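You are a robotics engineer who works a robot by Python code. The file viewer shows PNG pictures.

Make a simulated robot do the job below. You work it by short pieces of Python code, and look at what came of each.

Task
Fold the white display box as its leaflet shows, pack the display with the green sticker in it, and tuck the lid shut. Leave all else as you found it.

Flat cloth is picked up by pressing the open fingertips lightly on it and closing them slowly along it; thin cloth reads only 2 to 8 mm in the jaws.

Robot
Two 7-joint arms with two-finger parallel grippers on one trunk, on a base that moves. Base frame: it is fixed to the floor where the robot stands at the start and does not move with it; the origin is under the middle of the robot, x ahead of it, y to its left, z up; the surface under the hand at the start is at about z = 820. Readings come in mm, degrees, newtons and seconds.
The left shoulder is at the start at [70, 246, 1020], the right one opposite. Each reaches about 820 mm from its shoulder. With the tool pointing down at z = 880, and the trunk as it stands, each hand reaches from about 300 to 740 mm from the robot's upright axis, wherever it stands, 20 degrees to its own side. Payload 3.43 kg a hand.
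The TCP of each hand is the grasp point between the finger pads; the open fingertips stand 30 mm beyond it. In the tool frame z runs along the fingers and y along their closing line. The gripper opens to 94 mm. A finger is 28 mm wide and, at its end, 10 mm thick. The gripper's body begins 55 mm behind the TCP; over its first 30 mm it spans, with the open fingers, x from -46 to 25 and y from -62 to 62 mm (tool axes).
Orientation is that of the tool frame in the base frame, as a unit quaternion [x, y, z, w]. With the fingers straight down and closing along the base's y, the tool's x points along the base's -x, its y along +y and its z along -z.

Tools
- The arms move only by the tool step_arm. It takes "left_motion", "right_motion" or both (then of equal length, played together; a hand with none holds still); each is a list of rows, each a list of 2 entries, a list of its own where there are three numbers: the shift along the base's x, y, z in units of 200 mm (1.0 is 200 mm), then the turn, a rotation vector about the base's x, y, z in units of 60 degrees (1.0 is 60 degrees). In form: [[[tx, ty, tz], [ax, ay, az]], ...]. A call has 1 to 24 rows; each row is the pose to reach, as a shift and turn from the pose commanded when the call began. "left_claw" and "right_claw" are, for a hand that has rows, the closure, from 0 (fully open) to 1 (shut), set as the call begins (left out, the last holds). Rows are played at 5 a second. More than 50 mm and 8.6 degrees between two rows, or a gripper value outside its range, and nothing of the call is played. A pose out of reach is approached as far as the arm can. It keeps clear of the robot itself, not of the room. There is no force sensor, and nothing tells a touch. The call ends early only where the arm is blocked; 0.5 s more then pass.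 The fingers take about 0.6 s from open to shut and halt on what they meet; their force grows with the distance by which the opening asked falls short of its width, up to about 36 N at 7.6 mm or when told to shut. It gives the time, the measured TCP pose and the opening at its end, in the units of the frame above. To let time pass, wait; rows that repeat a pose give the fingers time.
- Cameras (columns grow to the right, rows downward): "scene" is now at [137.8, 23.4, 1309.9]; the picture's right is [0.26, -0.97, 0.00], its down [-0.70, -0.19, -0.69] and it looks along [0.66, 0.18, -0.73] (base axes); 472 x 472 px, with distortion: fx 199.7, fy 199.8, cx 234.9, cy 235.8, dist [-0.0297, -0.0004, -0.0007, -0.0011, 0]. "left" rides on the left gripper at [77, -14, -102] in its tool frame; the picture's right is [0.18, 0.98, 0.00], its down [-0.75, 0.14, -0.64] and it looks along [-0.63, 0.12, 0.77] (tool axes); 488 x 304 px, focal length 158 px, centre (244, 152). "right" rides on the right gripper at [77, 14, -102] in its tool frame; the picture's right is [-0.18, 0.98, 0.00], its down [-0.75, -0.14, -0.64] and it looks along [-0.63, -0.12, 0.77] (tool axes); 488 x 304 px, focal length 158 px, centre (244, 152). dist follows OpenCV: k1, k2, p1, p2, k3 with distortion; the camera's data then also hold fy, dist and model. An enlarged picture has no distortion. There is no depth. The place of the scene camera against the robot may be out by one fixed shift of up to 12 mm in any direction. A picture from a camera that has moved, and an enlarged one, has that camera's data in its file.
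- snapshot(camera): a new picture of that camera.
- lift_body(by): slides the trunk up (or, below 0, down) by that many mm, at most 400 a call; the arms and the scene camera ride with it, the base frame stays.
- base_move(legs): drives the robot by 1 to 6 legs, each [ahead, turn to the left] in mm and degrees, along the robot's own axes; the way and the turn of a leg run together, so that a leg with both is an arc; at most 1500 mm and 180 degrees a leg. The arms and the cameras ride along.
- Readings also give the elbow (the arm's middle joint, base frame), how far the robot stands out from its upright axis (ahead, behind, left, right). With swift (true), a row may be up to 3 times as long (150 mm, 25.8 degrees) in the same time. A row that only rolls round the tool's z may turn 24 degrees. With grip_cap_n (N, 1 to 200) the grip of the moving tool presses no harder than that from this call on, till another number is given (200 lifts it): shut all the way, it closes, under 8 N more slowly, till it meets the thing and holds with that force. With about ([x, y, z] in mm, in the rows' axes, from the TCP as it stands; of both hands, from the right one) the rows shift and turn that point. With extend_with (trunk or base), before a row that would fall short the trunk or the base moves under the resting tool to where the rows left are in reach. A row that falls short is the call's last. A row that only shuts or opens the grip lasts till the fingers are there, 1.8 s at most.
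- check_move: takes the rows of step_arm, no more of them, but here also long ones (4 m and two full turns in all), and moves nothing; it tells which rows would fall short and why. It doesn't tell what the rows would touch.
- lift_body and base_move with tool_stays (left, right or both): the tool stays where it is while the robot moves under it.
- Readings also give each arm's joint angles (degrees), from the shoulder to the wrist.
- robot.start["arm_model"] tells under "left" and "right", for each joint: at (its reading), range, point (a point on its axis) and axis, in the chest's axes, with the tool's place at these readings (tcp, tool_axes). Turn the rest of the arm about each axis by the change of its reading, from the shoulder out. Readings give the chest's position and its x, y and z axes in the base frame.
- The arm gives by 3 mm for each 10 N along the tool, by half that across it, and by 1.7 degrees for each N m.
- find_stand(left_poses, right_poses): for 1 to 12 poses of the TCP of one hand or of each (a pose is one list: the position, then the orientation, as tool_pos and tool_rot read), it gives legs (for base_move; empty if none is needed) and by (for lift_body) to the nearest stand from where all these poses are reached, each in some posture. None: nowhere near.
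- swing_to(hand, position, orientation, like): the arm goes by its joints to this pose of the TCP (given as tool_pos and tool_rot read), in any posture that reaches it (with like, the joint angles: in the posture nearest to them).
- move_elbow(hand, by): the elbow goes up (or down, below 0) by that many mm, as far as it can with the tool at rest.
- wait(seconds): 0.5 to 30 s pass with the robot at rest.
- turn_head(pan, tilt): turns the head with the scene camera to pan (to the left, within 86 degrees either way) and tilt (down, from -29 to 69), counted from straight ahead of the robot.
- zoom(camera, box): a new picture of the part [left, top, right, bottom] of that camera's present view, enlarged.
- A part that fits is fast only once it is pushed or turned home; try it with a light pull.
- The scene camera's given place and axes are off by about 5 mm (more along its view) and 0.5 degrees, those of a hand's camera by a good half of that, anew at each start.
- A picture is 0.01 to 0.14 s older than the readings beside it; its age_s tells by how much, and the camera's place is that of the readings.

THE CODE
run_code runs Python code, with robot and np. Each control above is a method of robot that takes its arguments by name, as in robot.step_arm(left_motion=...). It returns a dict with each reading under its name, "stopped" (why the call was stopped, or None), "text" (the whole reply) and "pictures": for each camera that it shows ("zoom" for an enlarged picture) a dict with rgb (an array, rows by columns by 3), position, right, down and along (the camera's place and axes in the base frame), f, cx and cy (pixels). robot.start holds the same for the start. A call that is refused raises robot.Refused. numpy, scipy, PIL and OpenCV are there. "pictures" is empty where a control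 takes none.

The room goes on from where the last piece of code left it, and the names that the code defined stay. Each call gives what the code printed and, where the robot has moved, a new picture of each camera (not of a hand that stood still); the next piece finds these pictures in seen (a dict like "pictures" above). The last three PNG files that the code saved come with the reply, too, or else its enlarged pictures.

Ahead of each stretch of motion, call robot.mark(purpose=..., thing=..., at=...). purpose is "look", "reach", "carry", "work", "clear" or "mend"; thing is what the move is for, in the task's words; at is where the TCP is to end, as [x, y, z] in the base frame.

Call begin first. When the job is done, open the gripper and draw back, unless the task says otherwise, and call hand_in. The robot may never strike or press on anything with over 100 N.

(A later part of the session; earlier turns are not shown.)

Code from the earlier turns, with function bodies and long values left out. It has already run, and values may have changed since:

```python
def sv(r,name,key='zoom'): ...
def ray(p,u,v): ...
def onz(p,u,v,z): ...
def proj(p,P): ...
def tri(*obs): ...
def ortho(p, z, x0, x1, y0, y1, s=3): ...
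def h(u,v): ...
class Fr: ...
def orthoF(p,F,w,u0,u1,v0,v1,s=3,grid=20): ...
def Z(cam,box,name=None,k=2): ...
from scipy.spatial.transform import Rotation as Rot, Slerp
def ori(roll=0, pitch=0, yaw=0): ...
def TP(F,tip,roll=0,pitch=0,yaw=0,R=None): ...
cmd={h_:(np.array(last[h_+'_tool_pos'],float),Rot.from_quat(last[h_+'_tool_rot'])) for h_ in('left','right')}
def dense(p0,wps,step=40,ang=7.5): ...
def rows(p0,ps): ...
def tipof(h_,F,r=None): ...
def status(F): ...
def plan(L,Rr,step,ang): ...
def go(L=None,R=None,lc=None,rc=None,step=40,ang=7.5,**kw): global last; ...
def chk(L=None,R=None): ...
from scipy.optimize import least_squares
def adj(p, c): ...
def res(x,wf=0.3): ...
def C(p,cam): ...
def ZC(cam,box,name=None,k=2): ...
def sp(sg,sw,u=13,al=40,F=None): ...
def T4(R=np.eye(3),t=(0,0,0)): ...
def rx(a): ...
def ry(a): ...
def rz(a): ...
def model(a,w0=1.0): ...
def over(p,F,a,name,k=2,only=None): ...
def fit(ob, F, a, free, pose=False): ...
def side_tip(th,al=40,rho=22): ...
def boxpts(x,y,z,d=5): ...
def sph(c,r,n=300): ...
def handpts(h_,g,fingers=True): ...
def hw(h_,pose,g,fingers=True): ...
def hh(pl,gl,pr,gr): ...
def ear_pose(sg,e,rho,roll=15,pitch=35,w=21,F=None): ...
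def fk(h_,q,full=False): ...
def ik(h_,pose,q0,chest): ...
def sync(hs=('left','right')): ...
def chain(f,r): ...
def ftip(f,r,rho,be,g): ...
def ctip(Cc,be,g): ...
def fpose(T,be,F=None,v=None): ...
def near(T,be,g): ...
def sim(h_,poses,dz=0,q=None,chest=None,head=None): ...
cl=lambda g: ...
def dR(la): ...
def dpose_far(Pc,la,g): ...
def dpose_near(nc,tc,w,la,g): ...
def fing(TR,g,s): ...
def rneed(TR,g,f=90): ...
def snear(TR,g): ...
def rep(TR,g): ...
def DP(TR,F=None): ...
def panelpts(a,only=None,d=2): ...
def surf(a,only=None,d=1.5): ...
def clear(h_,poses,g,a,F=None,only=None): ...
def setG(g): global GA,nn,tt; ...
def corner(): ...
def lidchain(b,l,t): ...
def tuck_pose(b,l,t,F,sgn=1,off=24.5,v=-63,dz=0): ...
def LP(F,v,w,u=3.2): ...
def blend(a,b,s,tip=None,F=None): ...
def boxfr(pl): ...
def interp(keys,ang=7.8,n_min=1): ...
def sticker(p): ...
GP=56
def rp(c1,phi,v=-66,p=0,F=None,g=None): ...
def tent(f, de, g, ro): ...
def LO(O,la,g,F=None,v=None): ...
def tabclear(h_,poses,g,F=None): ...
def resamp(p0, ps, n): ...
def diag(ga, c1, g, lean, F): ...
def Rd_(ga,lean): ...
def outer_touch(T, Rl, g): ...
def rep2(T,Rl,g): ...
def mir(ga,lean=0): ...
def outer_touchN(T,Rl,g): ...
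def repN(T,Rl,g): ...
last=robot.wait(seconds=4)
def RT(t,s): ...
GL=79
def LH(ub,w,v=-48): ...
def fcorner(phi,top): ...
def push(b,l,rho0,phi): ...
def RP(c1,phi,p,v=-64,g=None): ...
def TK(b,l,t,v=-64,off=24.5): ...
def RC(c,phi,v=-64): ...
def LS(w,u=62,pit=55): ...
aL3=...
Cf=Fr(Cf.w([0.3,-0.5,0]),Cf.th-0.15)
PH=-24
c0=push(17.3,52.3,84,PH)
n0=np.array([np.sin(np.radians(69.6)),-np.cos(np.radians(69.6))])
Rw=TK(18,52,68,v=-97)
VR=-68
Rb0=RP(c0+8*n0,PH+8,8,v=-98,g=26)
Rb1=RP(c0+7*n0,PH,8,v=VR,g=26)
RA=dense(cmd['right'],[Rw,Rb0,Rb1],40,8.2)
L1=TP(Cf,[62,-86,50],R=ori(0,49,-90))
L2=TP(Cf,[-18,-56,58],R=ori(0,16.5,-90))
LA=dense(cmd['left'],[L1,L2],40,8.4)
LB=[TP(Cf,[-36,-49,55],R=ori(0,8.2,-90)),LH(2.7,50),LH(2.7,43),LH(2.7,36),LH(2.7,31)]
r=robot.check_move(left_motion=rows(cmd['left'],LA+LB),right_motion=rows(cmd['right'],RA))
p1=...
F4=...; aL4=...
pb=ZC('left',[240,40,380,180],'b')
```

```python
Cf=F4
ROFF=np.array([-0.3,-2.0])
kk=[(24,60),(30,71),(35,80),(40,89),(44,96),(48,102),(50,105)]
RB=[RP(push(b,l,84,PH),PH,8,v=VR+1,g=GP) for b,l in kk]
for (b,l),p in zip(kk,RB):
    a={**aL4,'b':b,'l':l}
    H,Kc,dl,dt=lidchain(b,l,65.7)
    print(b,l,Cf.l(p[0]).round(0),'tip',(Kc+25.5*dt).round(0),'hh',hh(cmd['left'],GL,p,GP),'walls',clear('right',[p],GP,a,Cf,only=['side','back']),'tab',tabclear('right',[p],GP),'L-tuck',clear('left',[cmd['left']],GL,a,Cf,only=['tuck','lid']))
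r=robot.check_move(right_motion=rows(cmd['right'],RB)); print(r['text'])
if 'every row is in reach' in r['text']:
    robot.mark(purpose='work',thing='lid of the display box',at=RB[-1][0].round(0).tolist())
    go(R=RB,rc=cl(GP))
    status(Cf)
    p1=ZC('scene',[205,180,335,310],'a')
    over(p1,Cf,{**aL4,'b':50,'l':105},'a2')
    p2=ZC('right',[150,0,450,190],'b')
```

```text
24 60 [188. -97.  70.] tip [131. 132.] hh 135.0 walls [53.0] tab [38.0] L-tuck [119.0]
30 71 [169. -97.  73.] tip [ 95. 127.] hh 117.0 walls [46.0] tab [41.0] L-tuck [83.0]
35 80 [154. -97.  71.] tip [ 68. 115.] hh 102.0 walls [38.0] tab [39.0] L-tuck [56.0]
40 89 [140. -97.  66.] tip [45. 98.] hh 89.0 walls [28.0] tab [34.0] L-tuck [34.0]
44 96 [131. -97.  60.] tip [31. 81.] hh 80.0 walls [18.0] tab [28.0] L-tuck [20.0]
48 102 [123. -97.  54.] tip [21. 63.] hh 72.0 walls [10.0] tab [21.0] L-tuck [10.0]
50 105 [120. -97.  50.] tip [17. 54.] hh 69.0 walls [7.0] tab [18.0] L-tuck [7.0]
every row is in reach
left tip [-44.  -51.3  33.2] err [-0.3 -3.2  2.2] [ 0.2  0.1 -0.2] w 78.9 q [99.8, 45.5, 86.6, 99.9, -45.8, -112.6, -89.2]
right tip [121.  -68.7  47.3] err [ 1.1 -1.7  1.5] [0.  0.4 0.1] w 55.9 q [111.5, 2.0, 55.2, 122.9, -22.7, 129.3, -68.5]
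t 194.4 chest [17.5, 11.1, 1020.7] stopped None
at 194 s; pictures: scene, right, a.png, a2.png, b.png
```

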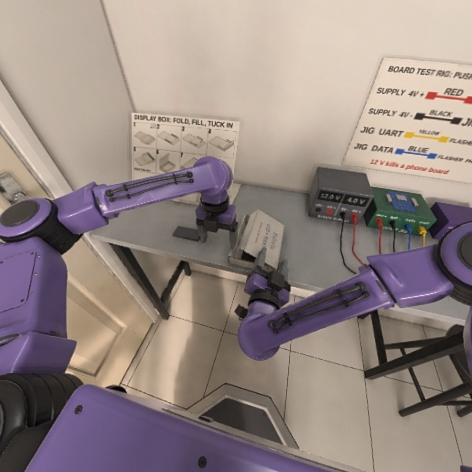

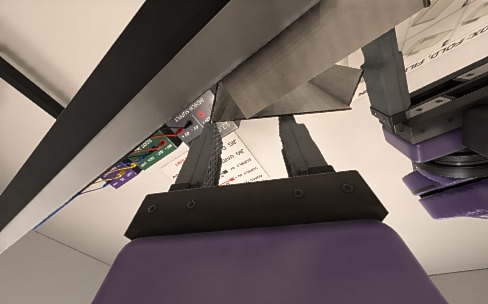

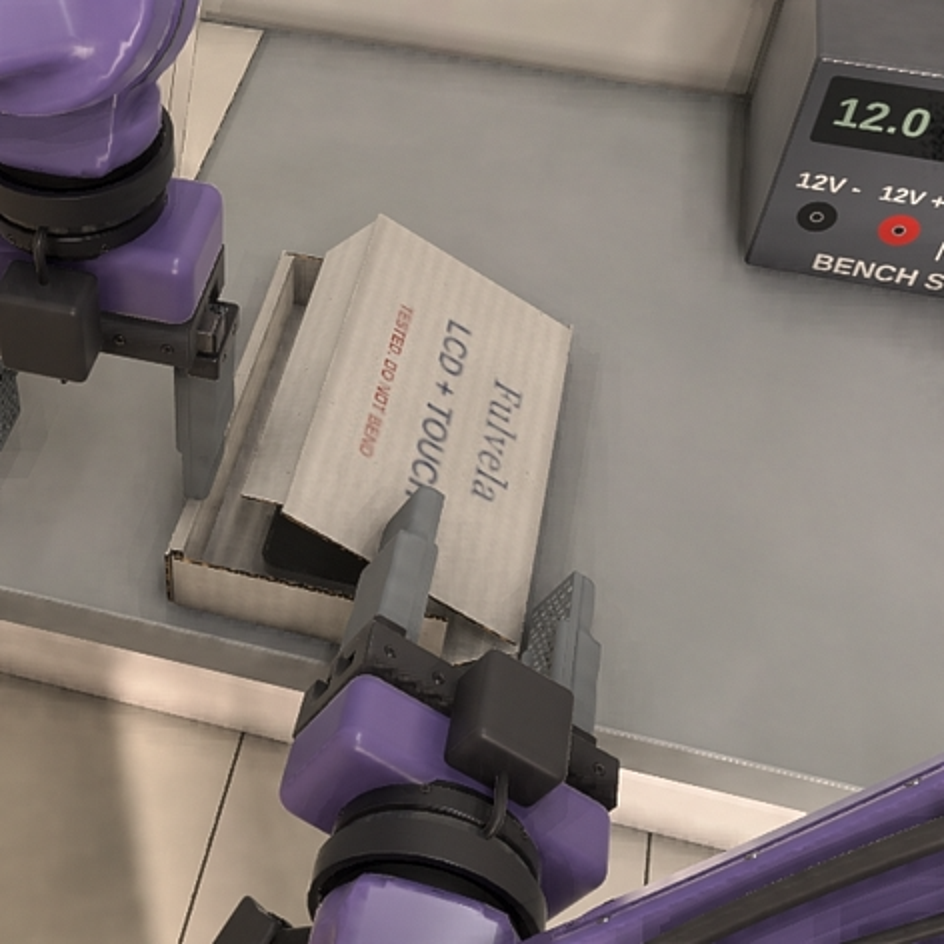

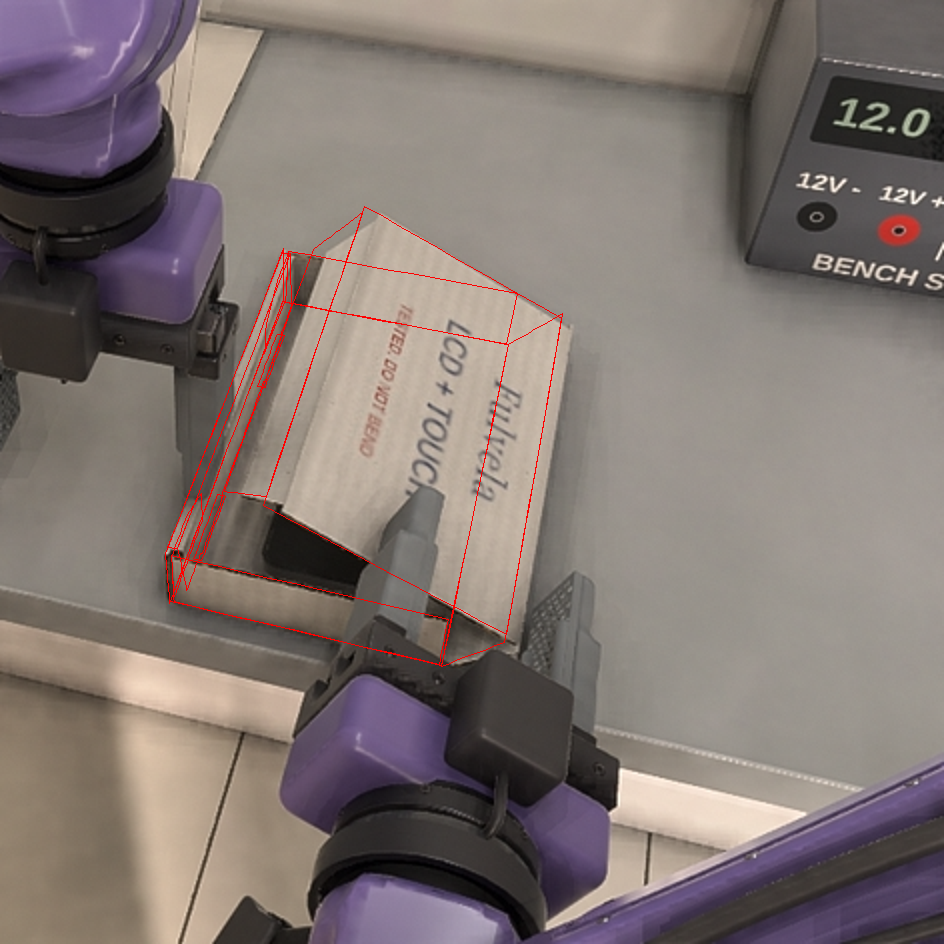

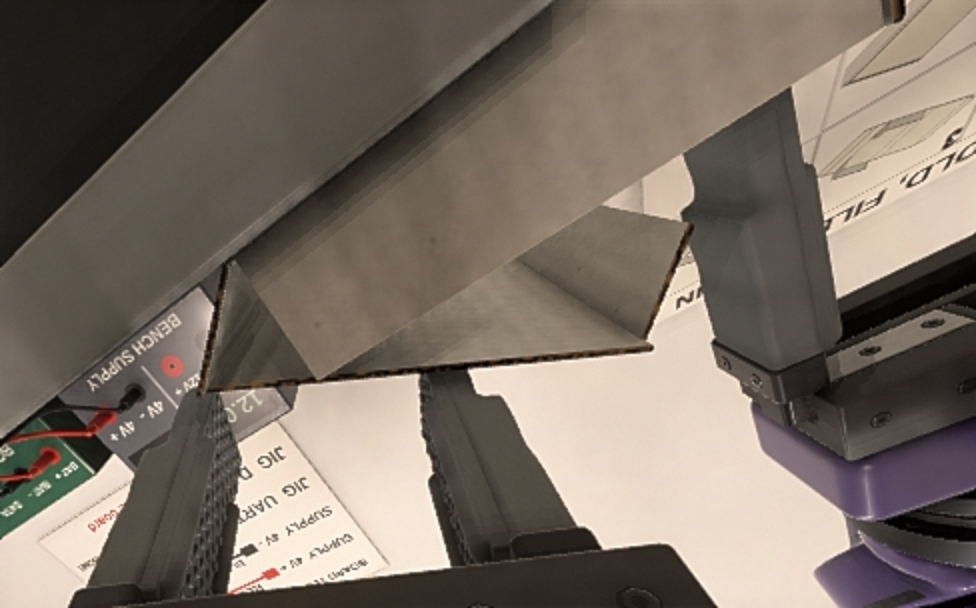

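```python
aL5,F5=fit([(p1,'lid',2,(381,214)),(p1,'tuck',2,(326,255)),(p1,'back',2,(573,326)),(p1,'tuck',1,(243,496)),(p1,'lid',1,(282,512)),(p1,'lid',0,(515,642))],Cf,{**aL4,'b':40,'l':112},['b','l','t'])
over(p2,Cf,aL5,'b2')
H,Kc,dl,dt=lidchain(aL5['b'],aL5['l'],aL5['t']); print('H',H.round(1),'Kc',Kc.round(1),'tip',(Kc+25.5*dt).round(1))
def fingers(r=None,F=None):
    r=r or last; F=F or Cf
    Rm=Rot.from_quat(r['right_tool_rot']).as_matrix(); P=np.array(r['right_tool_pos']); g=r['right_gripper_width']
    out={}
    s=np.sign((F.R.T@Rm[:,1])[0])
    for n,y in (('f1back',-(g/2+10)),('f1pad',-g/2),('f2pad',g/2)):
        out[n]=[F.l(P+Rm@np.array([x,s*y,z])).round(1) for x,z in((14,30),(14,8),(-14,30))]
    return out
for k,v in fingers().items(): print(k,v)
n=np.array([dl[1],-dl[0]])
for k,v in fingers().items(): print(k,[( round(float((q[[0,2]]-H)@dl),1), round(float((q[[0,2]]-H)@n),1)) for q in v])
```

```text
{'b': 36.9, 'l': 115.9, 't': 66.8} res mm [-0.5, -0.8, 0.7, -0.4, -0.5, -0.7, -0.7, 0.5, -0.2, 0.3, 1.1, 1.7]
H [137.9  20.4] Kc [43.7 69. ] tip [24.  52.7]
f1back [array([ 80.7, -68.4,  50.2]), array([ 80.7, -90.2,  53.3]), array([ 92.2, -64.8,  75.5])]
f1pad [array([ 89.8, -69. ,  46.1]), array([ 89.8, -90.7,  49.2]), array([101.3, -65.4,  71.4])]
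f2pad [array([140.7, -72. ,  23.3]), array([140.8, -93.8,  26.3]), array([152.3, -68.5,  48.6])]
f1back [(64.5, 0.3), (65.9, 3.0), (65.8, 28.0)]
f1pad [(54.5, 0.8), (55.9, 3.6), (55.9, 28.6)]
f2pad [(-1.2, 3.9), (0.1, 6.6), (0.1, 31.7)]
at 194 s; pictures: b2.png
```

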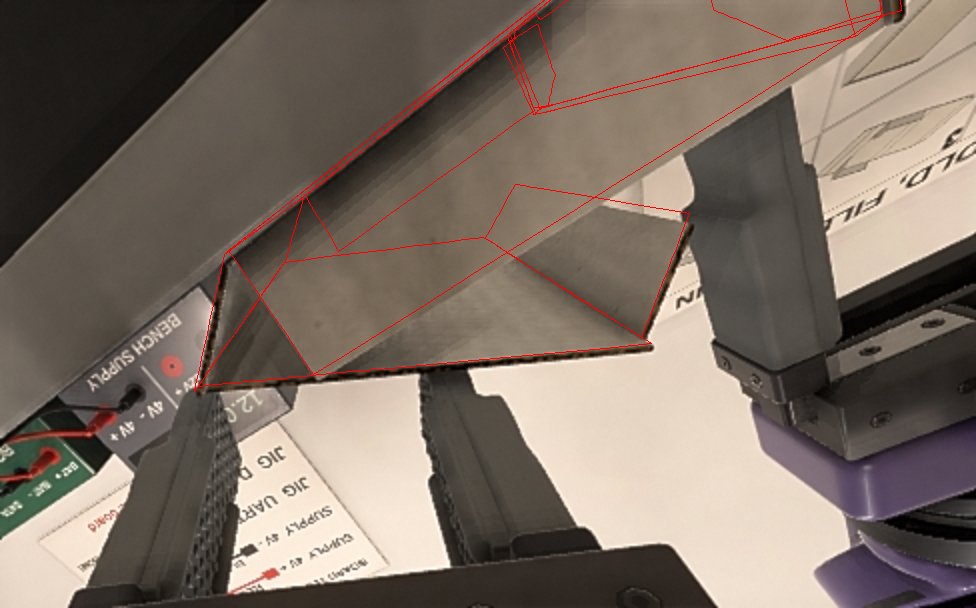

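```python
def hook(b,kw,delta,g=64,gap=0,p=8,v=-66,F=None,press=0):
    F=F or Cf
    H=lidchain(b,0,0)[0]; inc=np.degrees(np.arcsin((kw-H[1])/106)); D=180-inc; phi=-(inc+delta)
    H,Kc,dl,dt=lidchain(b,D-b,0); n=np.array([dl[1],-dl[0]])
    f=np.radians(phi); y2=np.array([np.cos(f),0,np.sin(f)]); x=np.array([np.sin(f),0,-np.cos(f)]); z=np.array([0,1.,0])
    Rl=rx(-p)@np.stack([x,np.cross(z,x),z],1); Y=(rx(-p)@y2)[[0,2]]; X=Rl[[0,2],0]; Yn=np.array([-X[1],X[0]]); Yn/=np.linalg.norm(Yn); Yn*=np.sign(Yn@Y)
    db=np.array([np.cos(np.radians(b)),np.sin(np.radians(b))]); nb=np.array([db[1],-db[0]])
    W=H+0.75*nb-np.linspace(-0.5,30,62)[:,None]*db
    def rs(c):
        A=c-g/2*Y+14*X; B=c+g/2*Y+14*X
        k=(W-B)@X<=0; k[0]=True
        return [(A-H)@n-0.4+press,((W[k]-B)@Yn).max()+gap]
    c=least_squares(rs,H+32*dl+8*n,diff_step=1e-2).x
    return TP(F,[c[0]+ROFF[0],v,c[1]+ROFF[1]],R=Rl),D
def tuck_at(b,D,t0=66.8):
    H,Kc,dl,dt=lidchain(b,D-b,t0); tip=Kc+25.5*dt
    if tip[0]<5.3 and tip[1]<34.3:
        a=np.degrees(np.arcsin(np.clip((Kc[0]-5.3)/25.5,-1,1))); t0=270-a-D; tip=Kc+25.5*lidchain(b,D-b,t0)[3]
    return t0,Kc,tip
ROFF=np.array([-0.8,-1.7])
HK=[(38,62,5,3.5),(39,54,8,2.5),(43,49,9,0.5),(50,47.5,10,0),(57,47.5,10,0),(64,47.5,10,0),(72,47,10,0),(81,44,10,0),(87,40,10,0),(89,36,10,0),(90,33,10,0),(90,30.5,10,0)]
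RH=[]
for b,kw,de,gap in HK:
    p,D=hook(b,kw,de,gap=gap); t,Kc,tip=tuck_at(b,D); RH.append(p); a={**aL5,'b':b,'l':D-b,'t':t}
    print(b,kw,'D',round(D,1),'t',round(t),'tcp',Cf.l(p[0]).round(1),'Kc',Kc.round(1),'tip',tip.round(1),'hh',hh(cmd['left'],GL,p,64),'wall',clear('right',[p],64,a,Cf,only=['side']),'tab',tabclear('right',[p],64))
print(Cf.l(cmd['right'][0]))
chk(None,RH)
```

```text
38 62 D 157.2 t 67 tcp [116.7 -95.7  44.4] Kc [39.8 62. ] tip [21.4 44.3] hh 63.0 wall [14.0] tab [9.0]
39 54 D 162.1 t 67 tcp [113.3 -95.7  41.6] Kc [36.3 54. ] tip [19.5 34.8] hh 60.0 wall [10.0] tab [7.0]
43 49 D 165.9 t 67 tcp [108.5 -95.7  41.7] Kc [32.8 49. ] tip [17.4 28.7] hh 56.0 wall [8.0] tab [8.0]
50 47.5 D 168.2 t 67 tcp [104.3 -95.7  42.9] Kc [28.9 47.5] tip [14.3 26.6] hh 51.0 wall [9.0] tab [10.0]
57 47.5 D 169.6 t 67 tcp [100.7 -95.7  44.7] Kc [25.2 47.5] tip [11.1 26.3] hh 48.0 wall [10.0] tab [13.0]
64 47.5 D 170.6 t 67 tcp [ 96.8 -95.7  46.1] Kc [21.4 47.5] tip [ 7.7 26. ] hh 44.0 wall [11.0] tab [15.0]
72 47 D 171.9 t 71 tcp [ 92.3 -95.7  47.2] Kc [16.8 47. ] tip [ 5.3 24.2] hh 40.0 wall [8.0] tab [17.0]
81 44 D 174.1 t 82 tcp [ 88.  -95.7  47.2] Kc [11.2 44. ] tip [ 5.3 19.2] hh 36.0 wall [4.0] tab [18.0]
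87 40 D 176.5 t 89 tcp [ 84.8 -95.7  46.3] Kc [ 7.4 40. ] tip [ 5.3 14.6] hh 33.0 wall [2.0] tab [19.0]
89 36 D 178.7 t 89 tcp [ 83.2 -95.7  45.3] Kc [ 6.1 36. ] tip [ 5.3 10.5] hh 32.0 wall [2.0] tab [19.0]
90 33 D 180.3 t 89 tcp [ 82.2 -95.7  44.5] Kc [ 5.5 33. ] tip [5.3 7.5] hh 31.0 wall [1.0] tab [20.0]
90 30.5 D 181.7 t 88 tcp [ 81.8 -95.7  43.8] Kc [ 5.5 30.5] tip [5.3 5. ] hh 31.0 wall [1.0] tab [20.0]
[119.96979554 -96.70804206  49.96472562]
every row is in reach
at 194 s; pictures: scene
```

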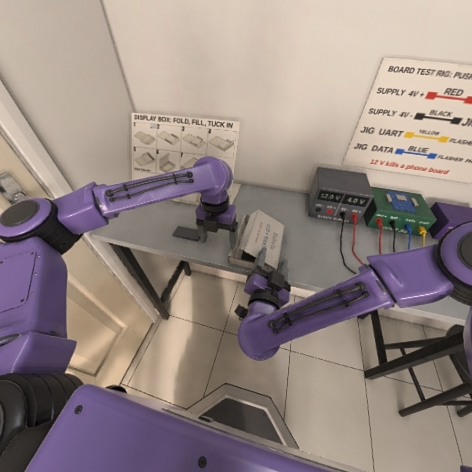

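```python
R1=[hook(37,66,2,gap=4.5)[0],hook(38,61,5,gap=4)[0]]+RH[1:6]
robot.mark(purpose='work',thing='lid and tuck flap of the display box',at=R1[-1][0].round(0).tolist())
go(R=R1,rc=cl(64))
status(Cf)
p1=ZC('scene',[205,200,305,300],'a')
over(p1,Cf,{**aL5,'b':64,'l':106.6},'a2')
p2=ZC('right',[150,0,450,190],'b')
for k,v in fingers().items(): print(k,v)
```

```text
left tip [-44.  -51.4  33.3] err [-0.2 -3.3  2.3] [ 0.2  0.1 -0.2] w 78.9 q [99.6, 45.5, 86.6, 100.0, -46.0, -112.5, -89.2]
right tip [ 98.  -68.   43.7] err [ 1.3 -2.   1.8] [-0.1  0.4  0.3] w 63.9 q [110.3, -1.9, 56.3, 118.5, -20.8, 128.9, -73.1]
t 196.2 chest [18.2, 9.9, 1019.9] stopped None
f1back [array([ 53.8, -68.1,  44.7]), array([ 53.9, -89.9,  47.8]), array([ 63.3, -64.4,  70.8])]
f1pad [array([ 63.2, -68.5,  41.4]), array([ 63.3, -90.3,  44.5]), array([ 72.7, -64.8,  67.5])]
f2pad [array([123.4, -71.2,  19.9]), array([123.5, -93. ,  23. ]), array([132.8, -67.5,  46. ])]
at 196 s; pictures: scene, right, a.png, a2.png, b.png
```

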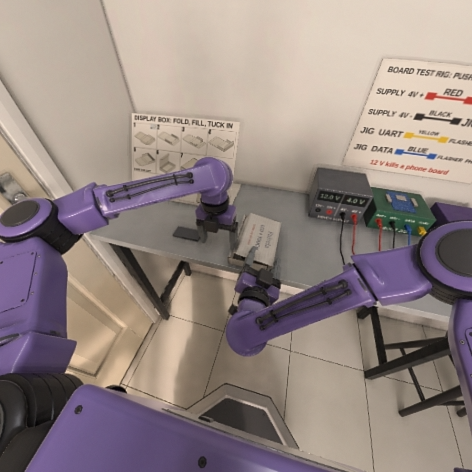

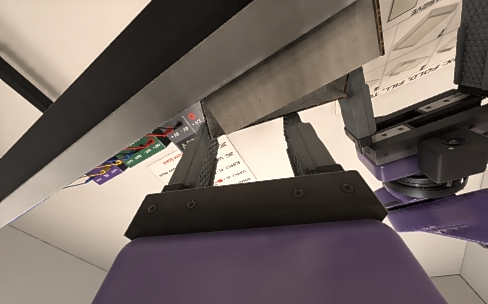

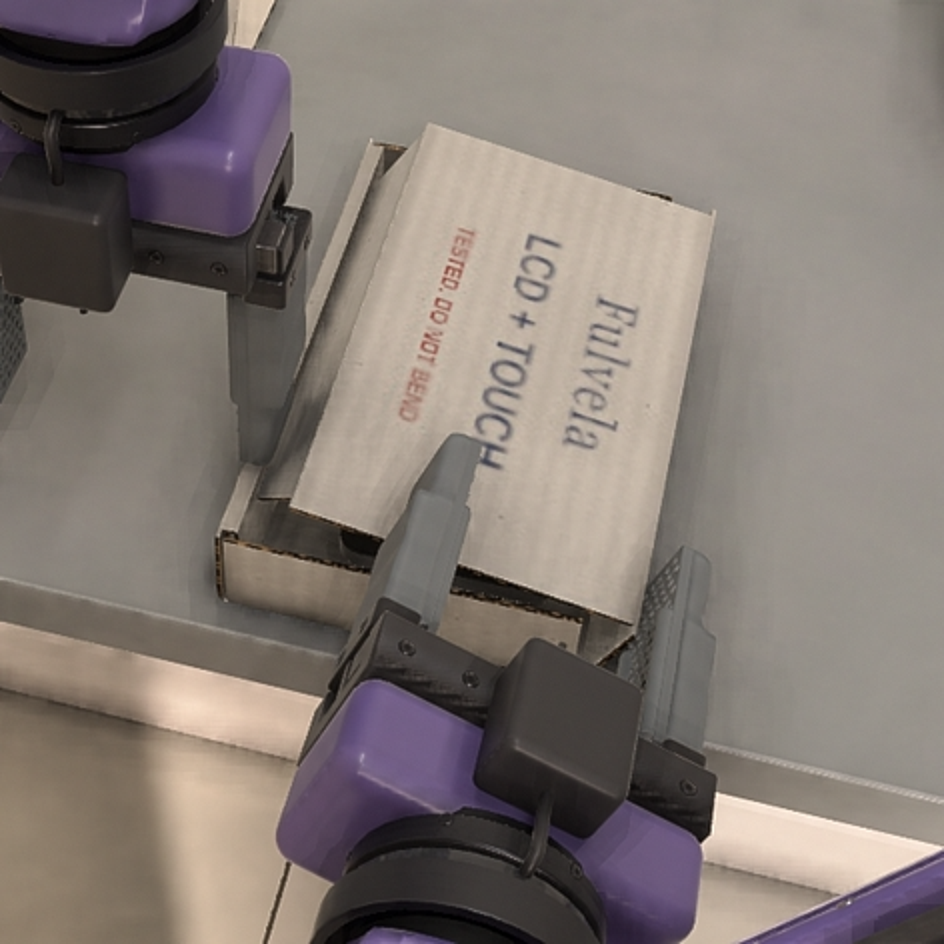

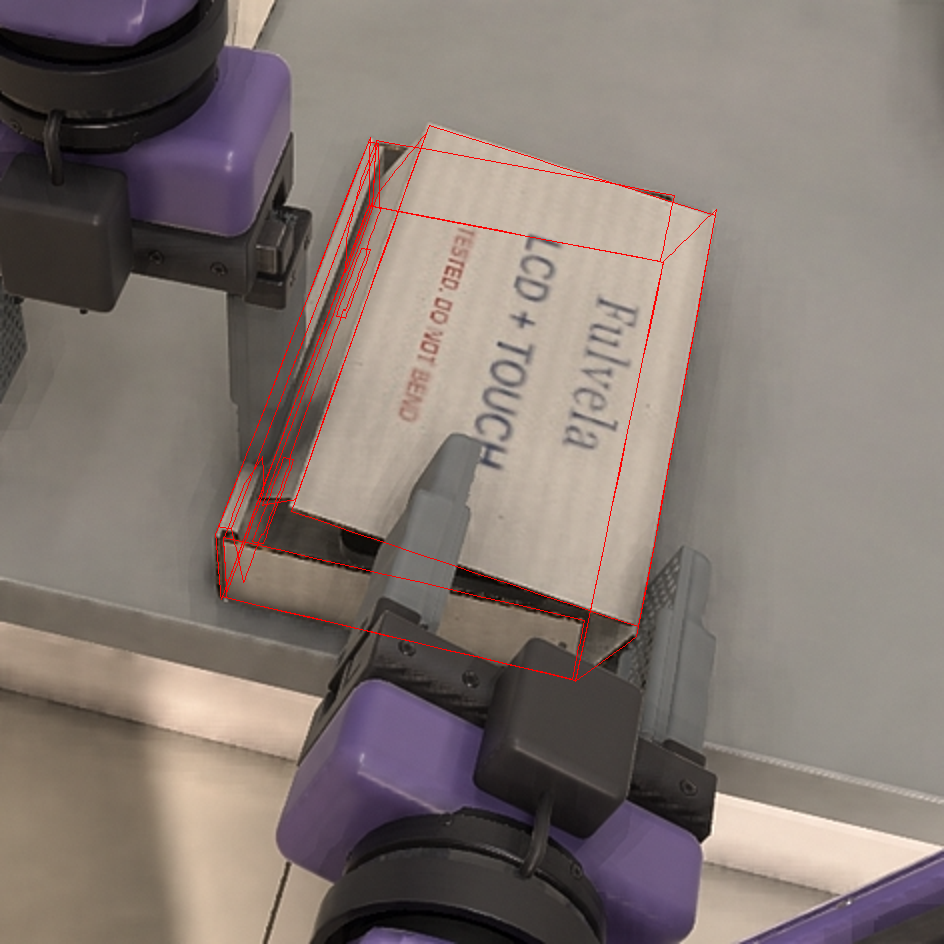

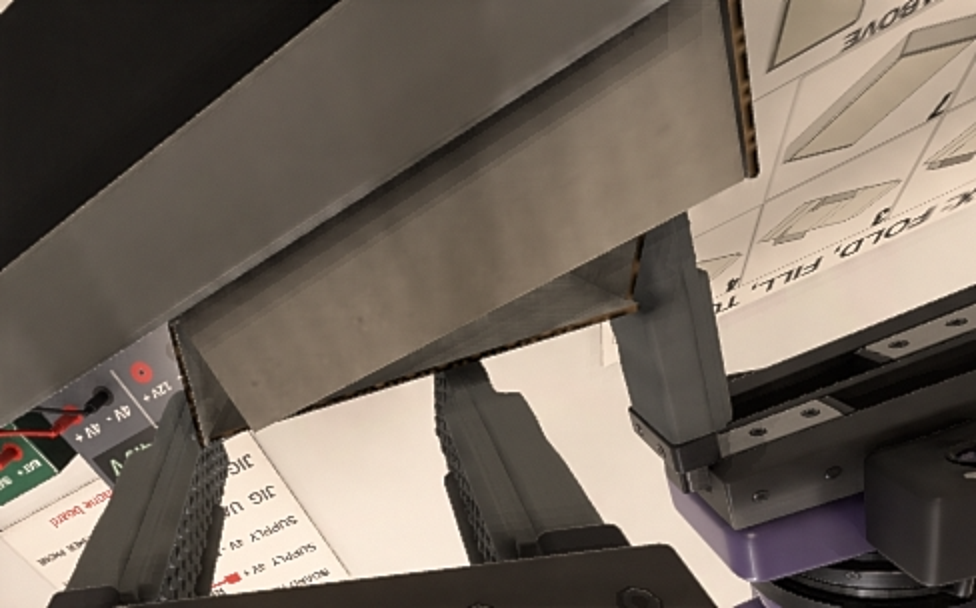

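```python
ROFF=np.array([-1.0,-1.8])
HK2=[(70,46.5),(76,44),(80,41),(83,37),(85,33.5),(86,32)]
R2=[hook(b,kw,10)[0] for b,kw in HK2]
robot.mark(purpose='work',thing='lid and tuck flap of the display box',at=R2[-1][0].round(0).tolist())
go(R=R2)
status(Cf)
p1=ZC('scene',[205,200,305,300],'a')
over(p1,Cf,{**aL5,'b':86,'l':94.8,'t':86},'a2')
p2=ZC('right',[150,0,450,190],'b')
for k,v in fingers().items(): print(k,v)
```

```text
left tip [-44.1 -51.4  33.3] err [-0.3 -3.3  2.3] [ 0.2  0.1 -0.2] w 78.7 q [99.6, 45.5, 86.6, 99.9, -46.0, -112.6, -89.3]
right tip [ 83.9 -68.8  42.7] err [ 0.5 -2.8  2.8] [0.1 0.3 0.1] w 64.4 q [111.7, -6.2, 55.7, 115.7, -16.5, 127.3, -80.4]
t 198.0 chest [18.2, 9.8, 1019.9] stopped None
f1back [array([ 39.9, -69.9,  35.9]), array([ 40. , -91.6,  38.9]), array([ 44.6, -66. ,  63.2])]
f1pad [array([ 49.8, -70.1,  34.2]), array([ 49.9, -91.8,  37.3]), array([ 54.4, -66.2,  61.6])]
f2pad [array([113.3, -71.3,  23.7]), array([113.4, -93.1,  26.8]), array([117.9, -67.5,  51.1])]
at 198 s; pictures: scene, right, a.png, a2.png, b.png
```

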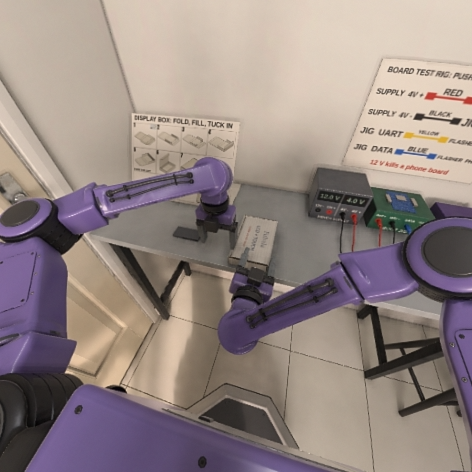

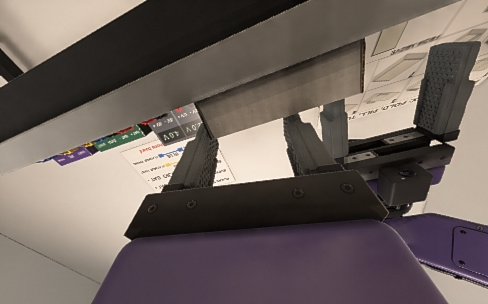

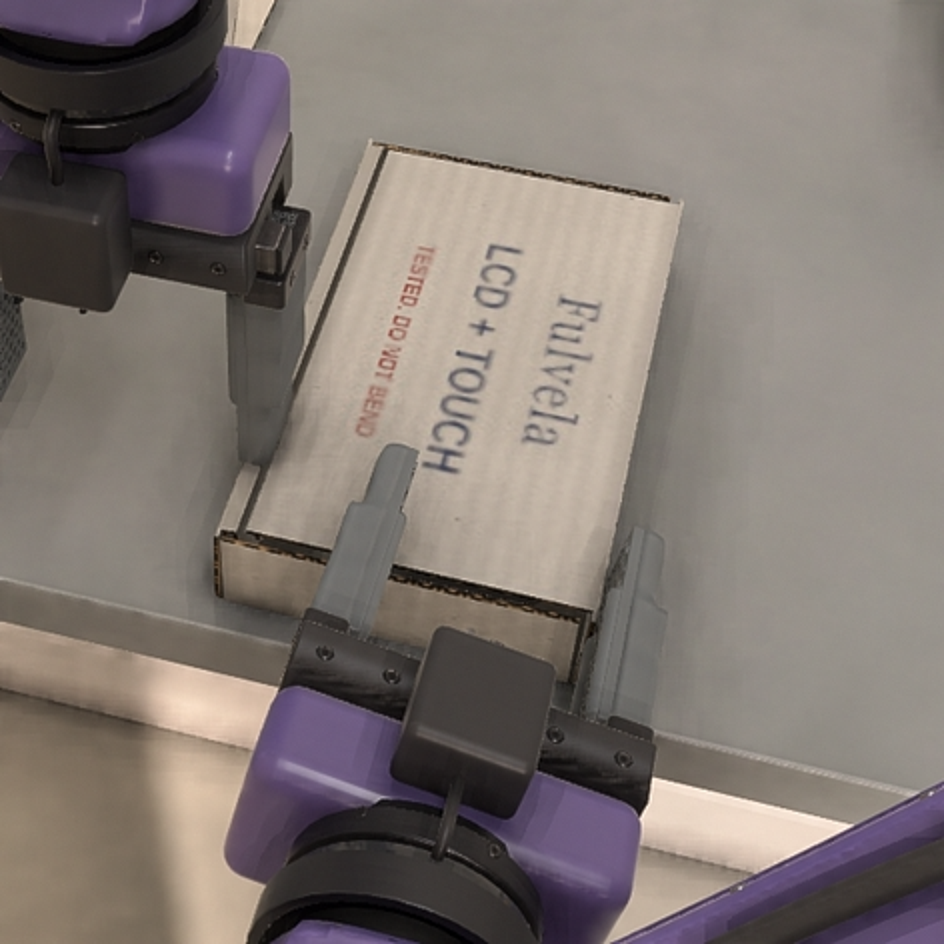

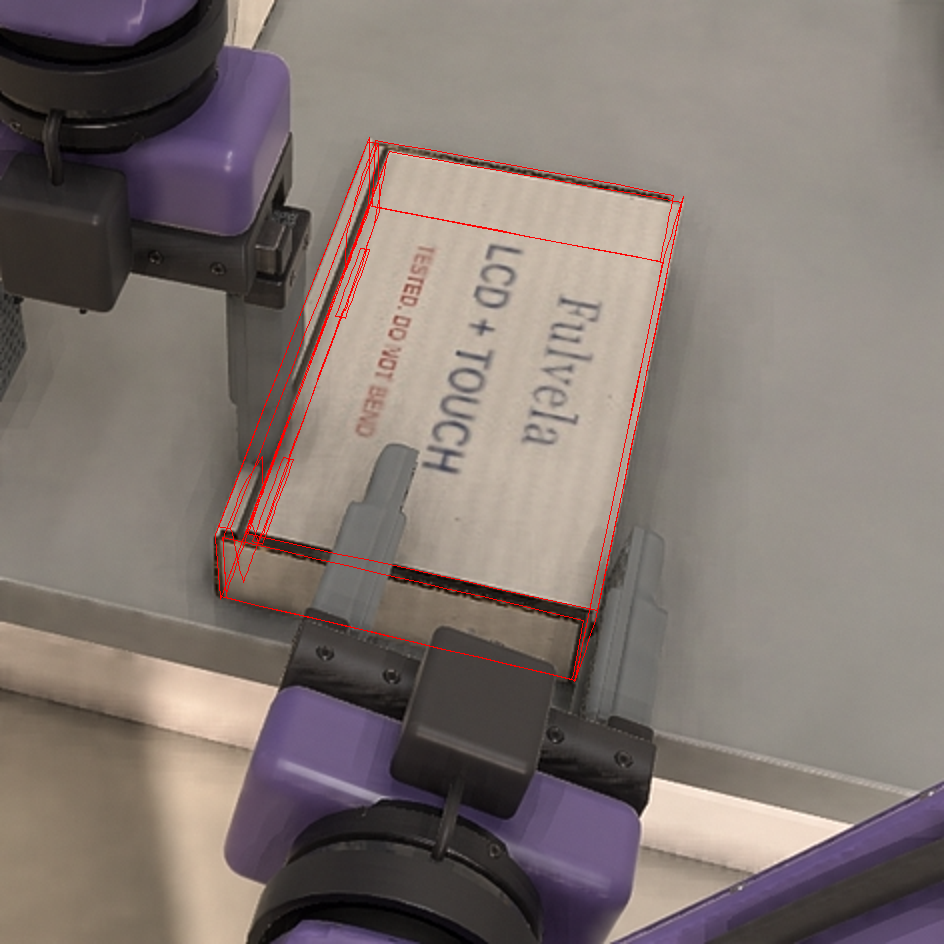

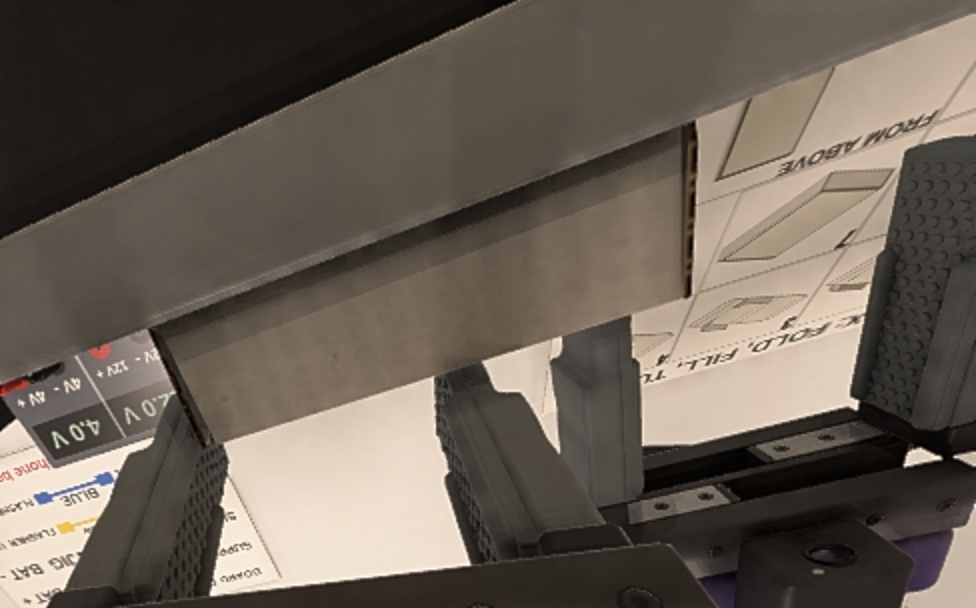

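```python
ROFF=np.array([-1.0,-2.6])
R3=[hook(88,31,10)[0],hook(90,30.3,10,gap=-0.6)[0]]
print([ (Cf.l(p[0])-Cf.l(cmd['right'][0])).round(1) for p in R3])
robot.mark(purpose='work',thing='lid of the display box',at=R3[-1][0].round(0).tolist())
go(R=R3)
status(Cf)
p1=ZC('scene',[205,200,305,300],'a')
p2=ZC('right',[170,20,390,160],'b')
p3=ZC('left',[220,0,440,180],'c')
for k,v in fingers().items(): print(k,v)
```

```text
[array([-1., -0., -1.]), array([-2.5, -0. , -1.2])]
left tip [-44.1 -51.4  33.3] err [-0.3 -3.3  2.3] [ 0.2  0.1 -0.2] w 78.6 q [99.6, 45.5, 86.6, 99.9, -46.1, -112.6, -89.2]
right tip [ 82.4 -69.8  41.7] err [ 1.6 -3.8  3. ] [0.1 0.4 0.1] w 64.3 q [111.8, -6.6, 55.6, 115.2, -16.0, 127.1, -81.1]
t 198.8 chest [18.1, 9.7, 1019.9] stopped None
f1back [array([ 38.6, -71. ,  34.2]), array([ 38.7, -92.8,  37.2]), array([ 42.8, -67.1,  61.6])]
f1pad [array([ 48.5, -71.1,  32.7]), array([ 48.6, -92.9,  35.7]), array([ 52.7, -67.3,  60.1])]
f2pad [array([112.1, -72.3,  23.2]), array([112.2, -94. ,  26.2]), array([116.3, -68.4,  50.6])]
at 199 s; pictures: scene, right, a.png, b.png, c.png
```

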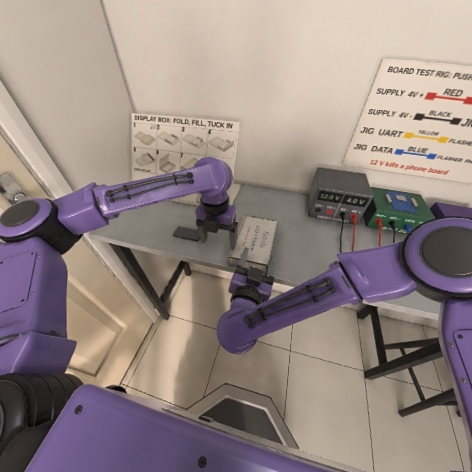

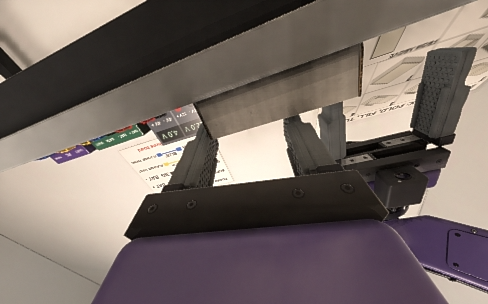

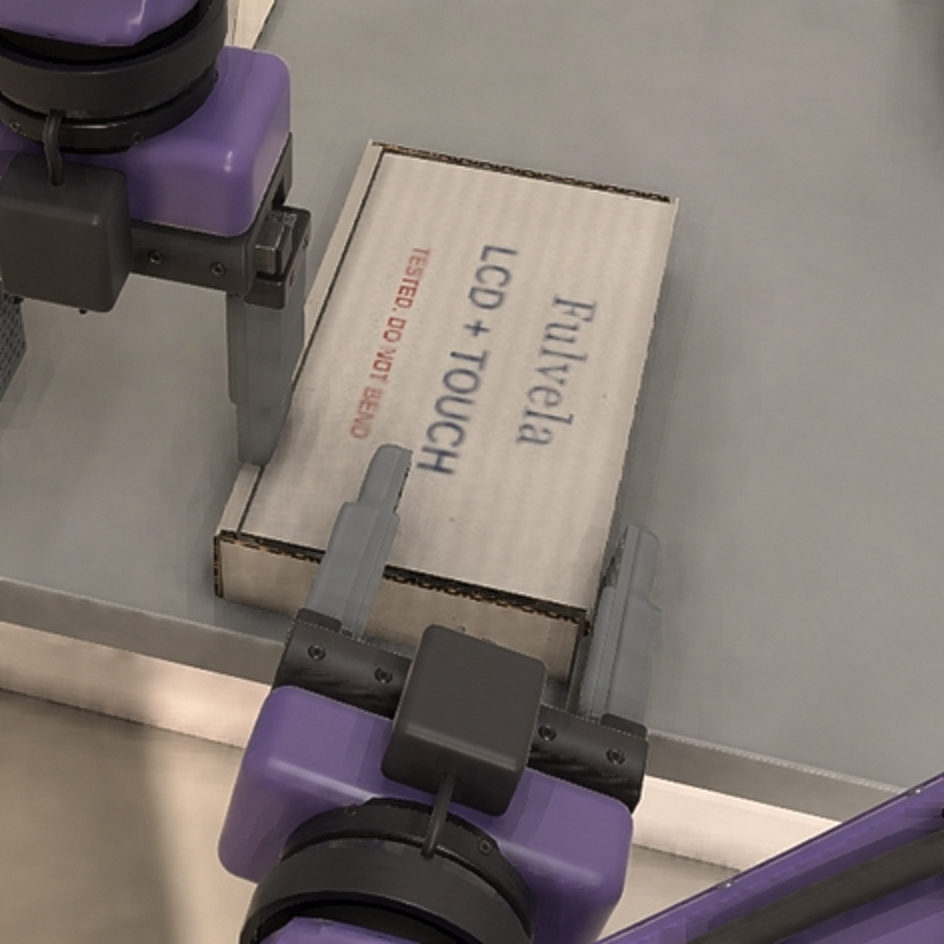

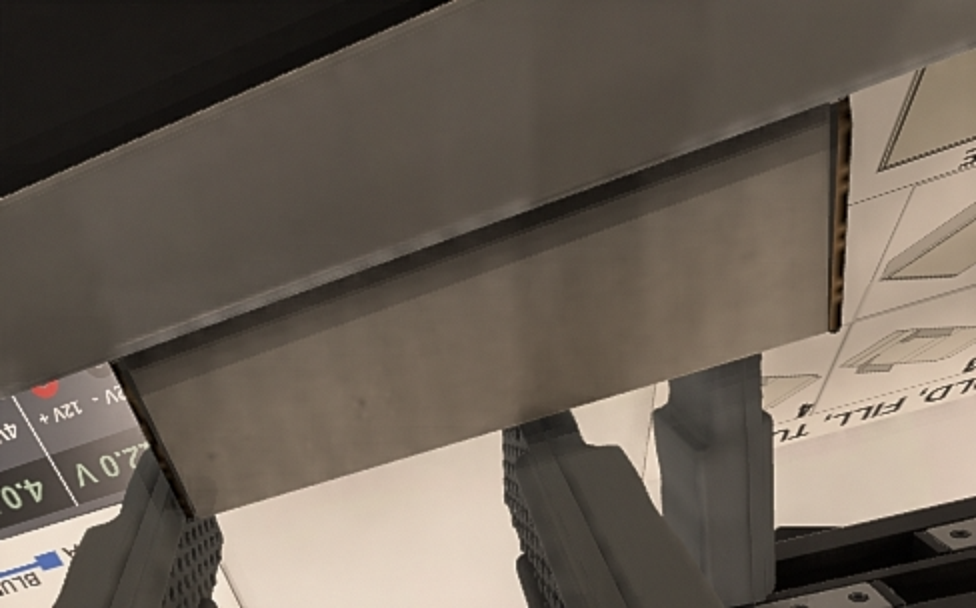

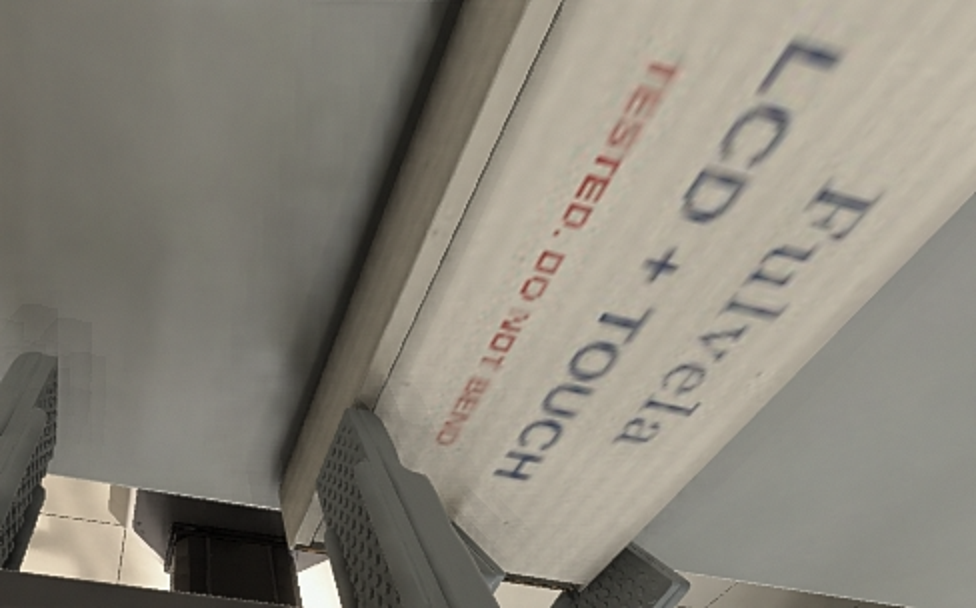

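```python
Rhome=cmd['right']
def sh(p,d): return (p[0]+Cf.R@np.array(d,float),p[1])
R4=[sh(Rhome,[3,0,2]),sh(Rhome,[7,0,4.5]),sh(Rhome,[11,0,7])]
robot.mark(purpose='clear',thing='lid of the display box',at=R4[-1][0].round(0).tolist())
go(R=R4)
status(Cf)
p1=ZC('scene',[205,200,305,300],'a')
p2=ZC('right',[170,20,390,160],'b')
p3=ZC('left',[220,0,440,180],'c')
for k,v in fingers().items(): print(k,v)
```

```text
left tip [-44.2 -51.4  33.2] err [-0.4 -3.2  2.2] [ 0.2  0.1 -0.2] w 78.7 q [99.6, 45.5, 86.6, 99.9, -46.1, -112.4, -89.4]
right tip [ 91.3 -68.8  47.7] err [-0.4 -2.8  2. ] [0.1 0.3 0.4] w 63.7 q [113.1, -4.4, 55.6, 117.7, -16.0, 126.3, -80.8]
t 199.8 chest [18.1, 10.1, 1019.9] stopped None
f1back [array([ 47.9, -70.1,  40.1]), array([ 48. , -91.9,  43.1]), array([ 52. , -66.3,  67.5])]
f1pad [array([ 57.8, -70.3,  38.6]), array([ 57.9, -92.1,  41.7]), array([ 61.9, -66.4,  66.1])]
f2pad [array([120.8, -71.1,  29.3]), array([120.9, -92.9,  32.3]), array([124.9, -67.2,  56.7])]
at 200 s; pictures: scene, right, a.png, b.png, c.png
```

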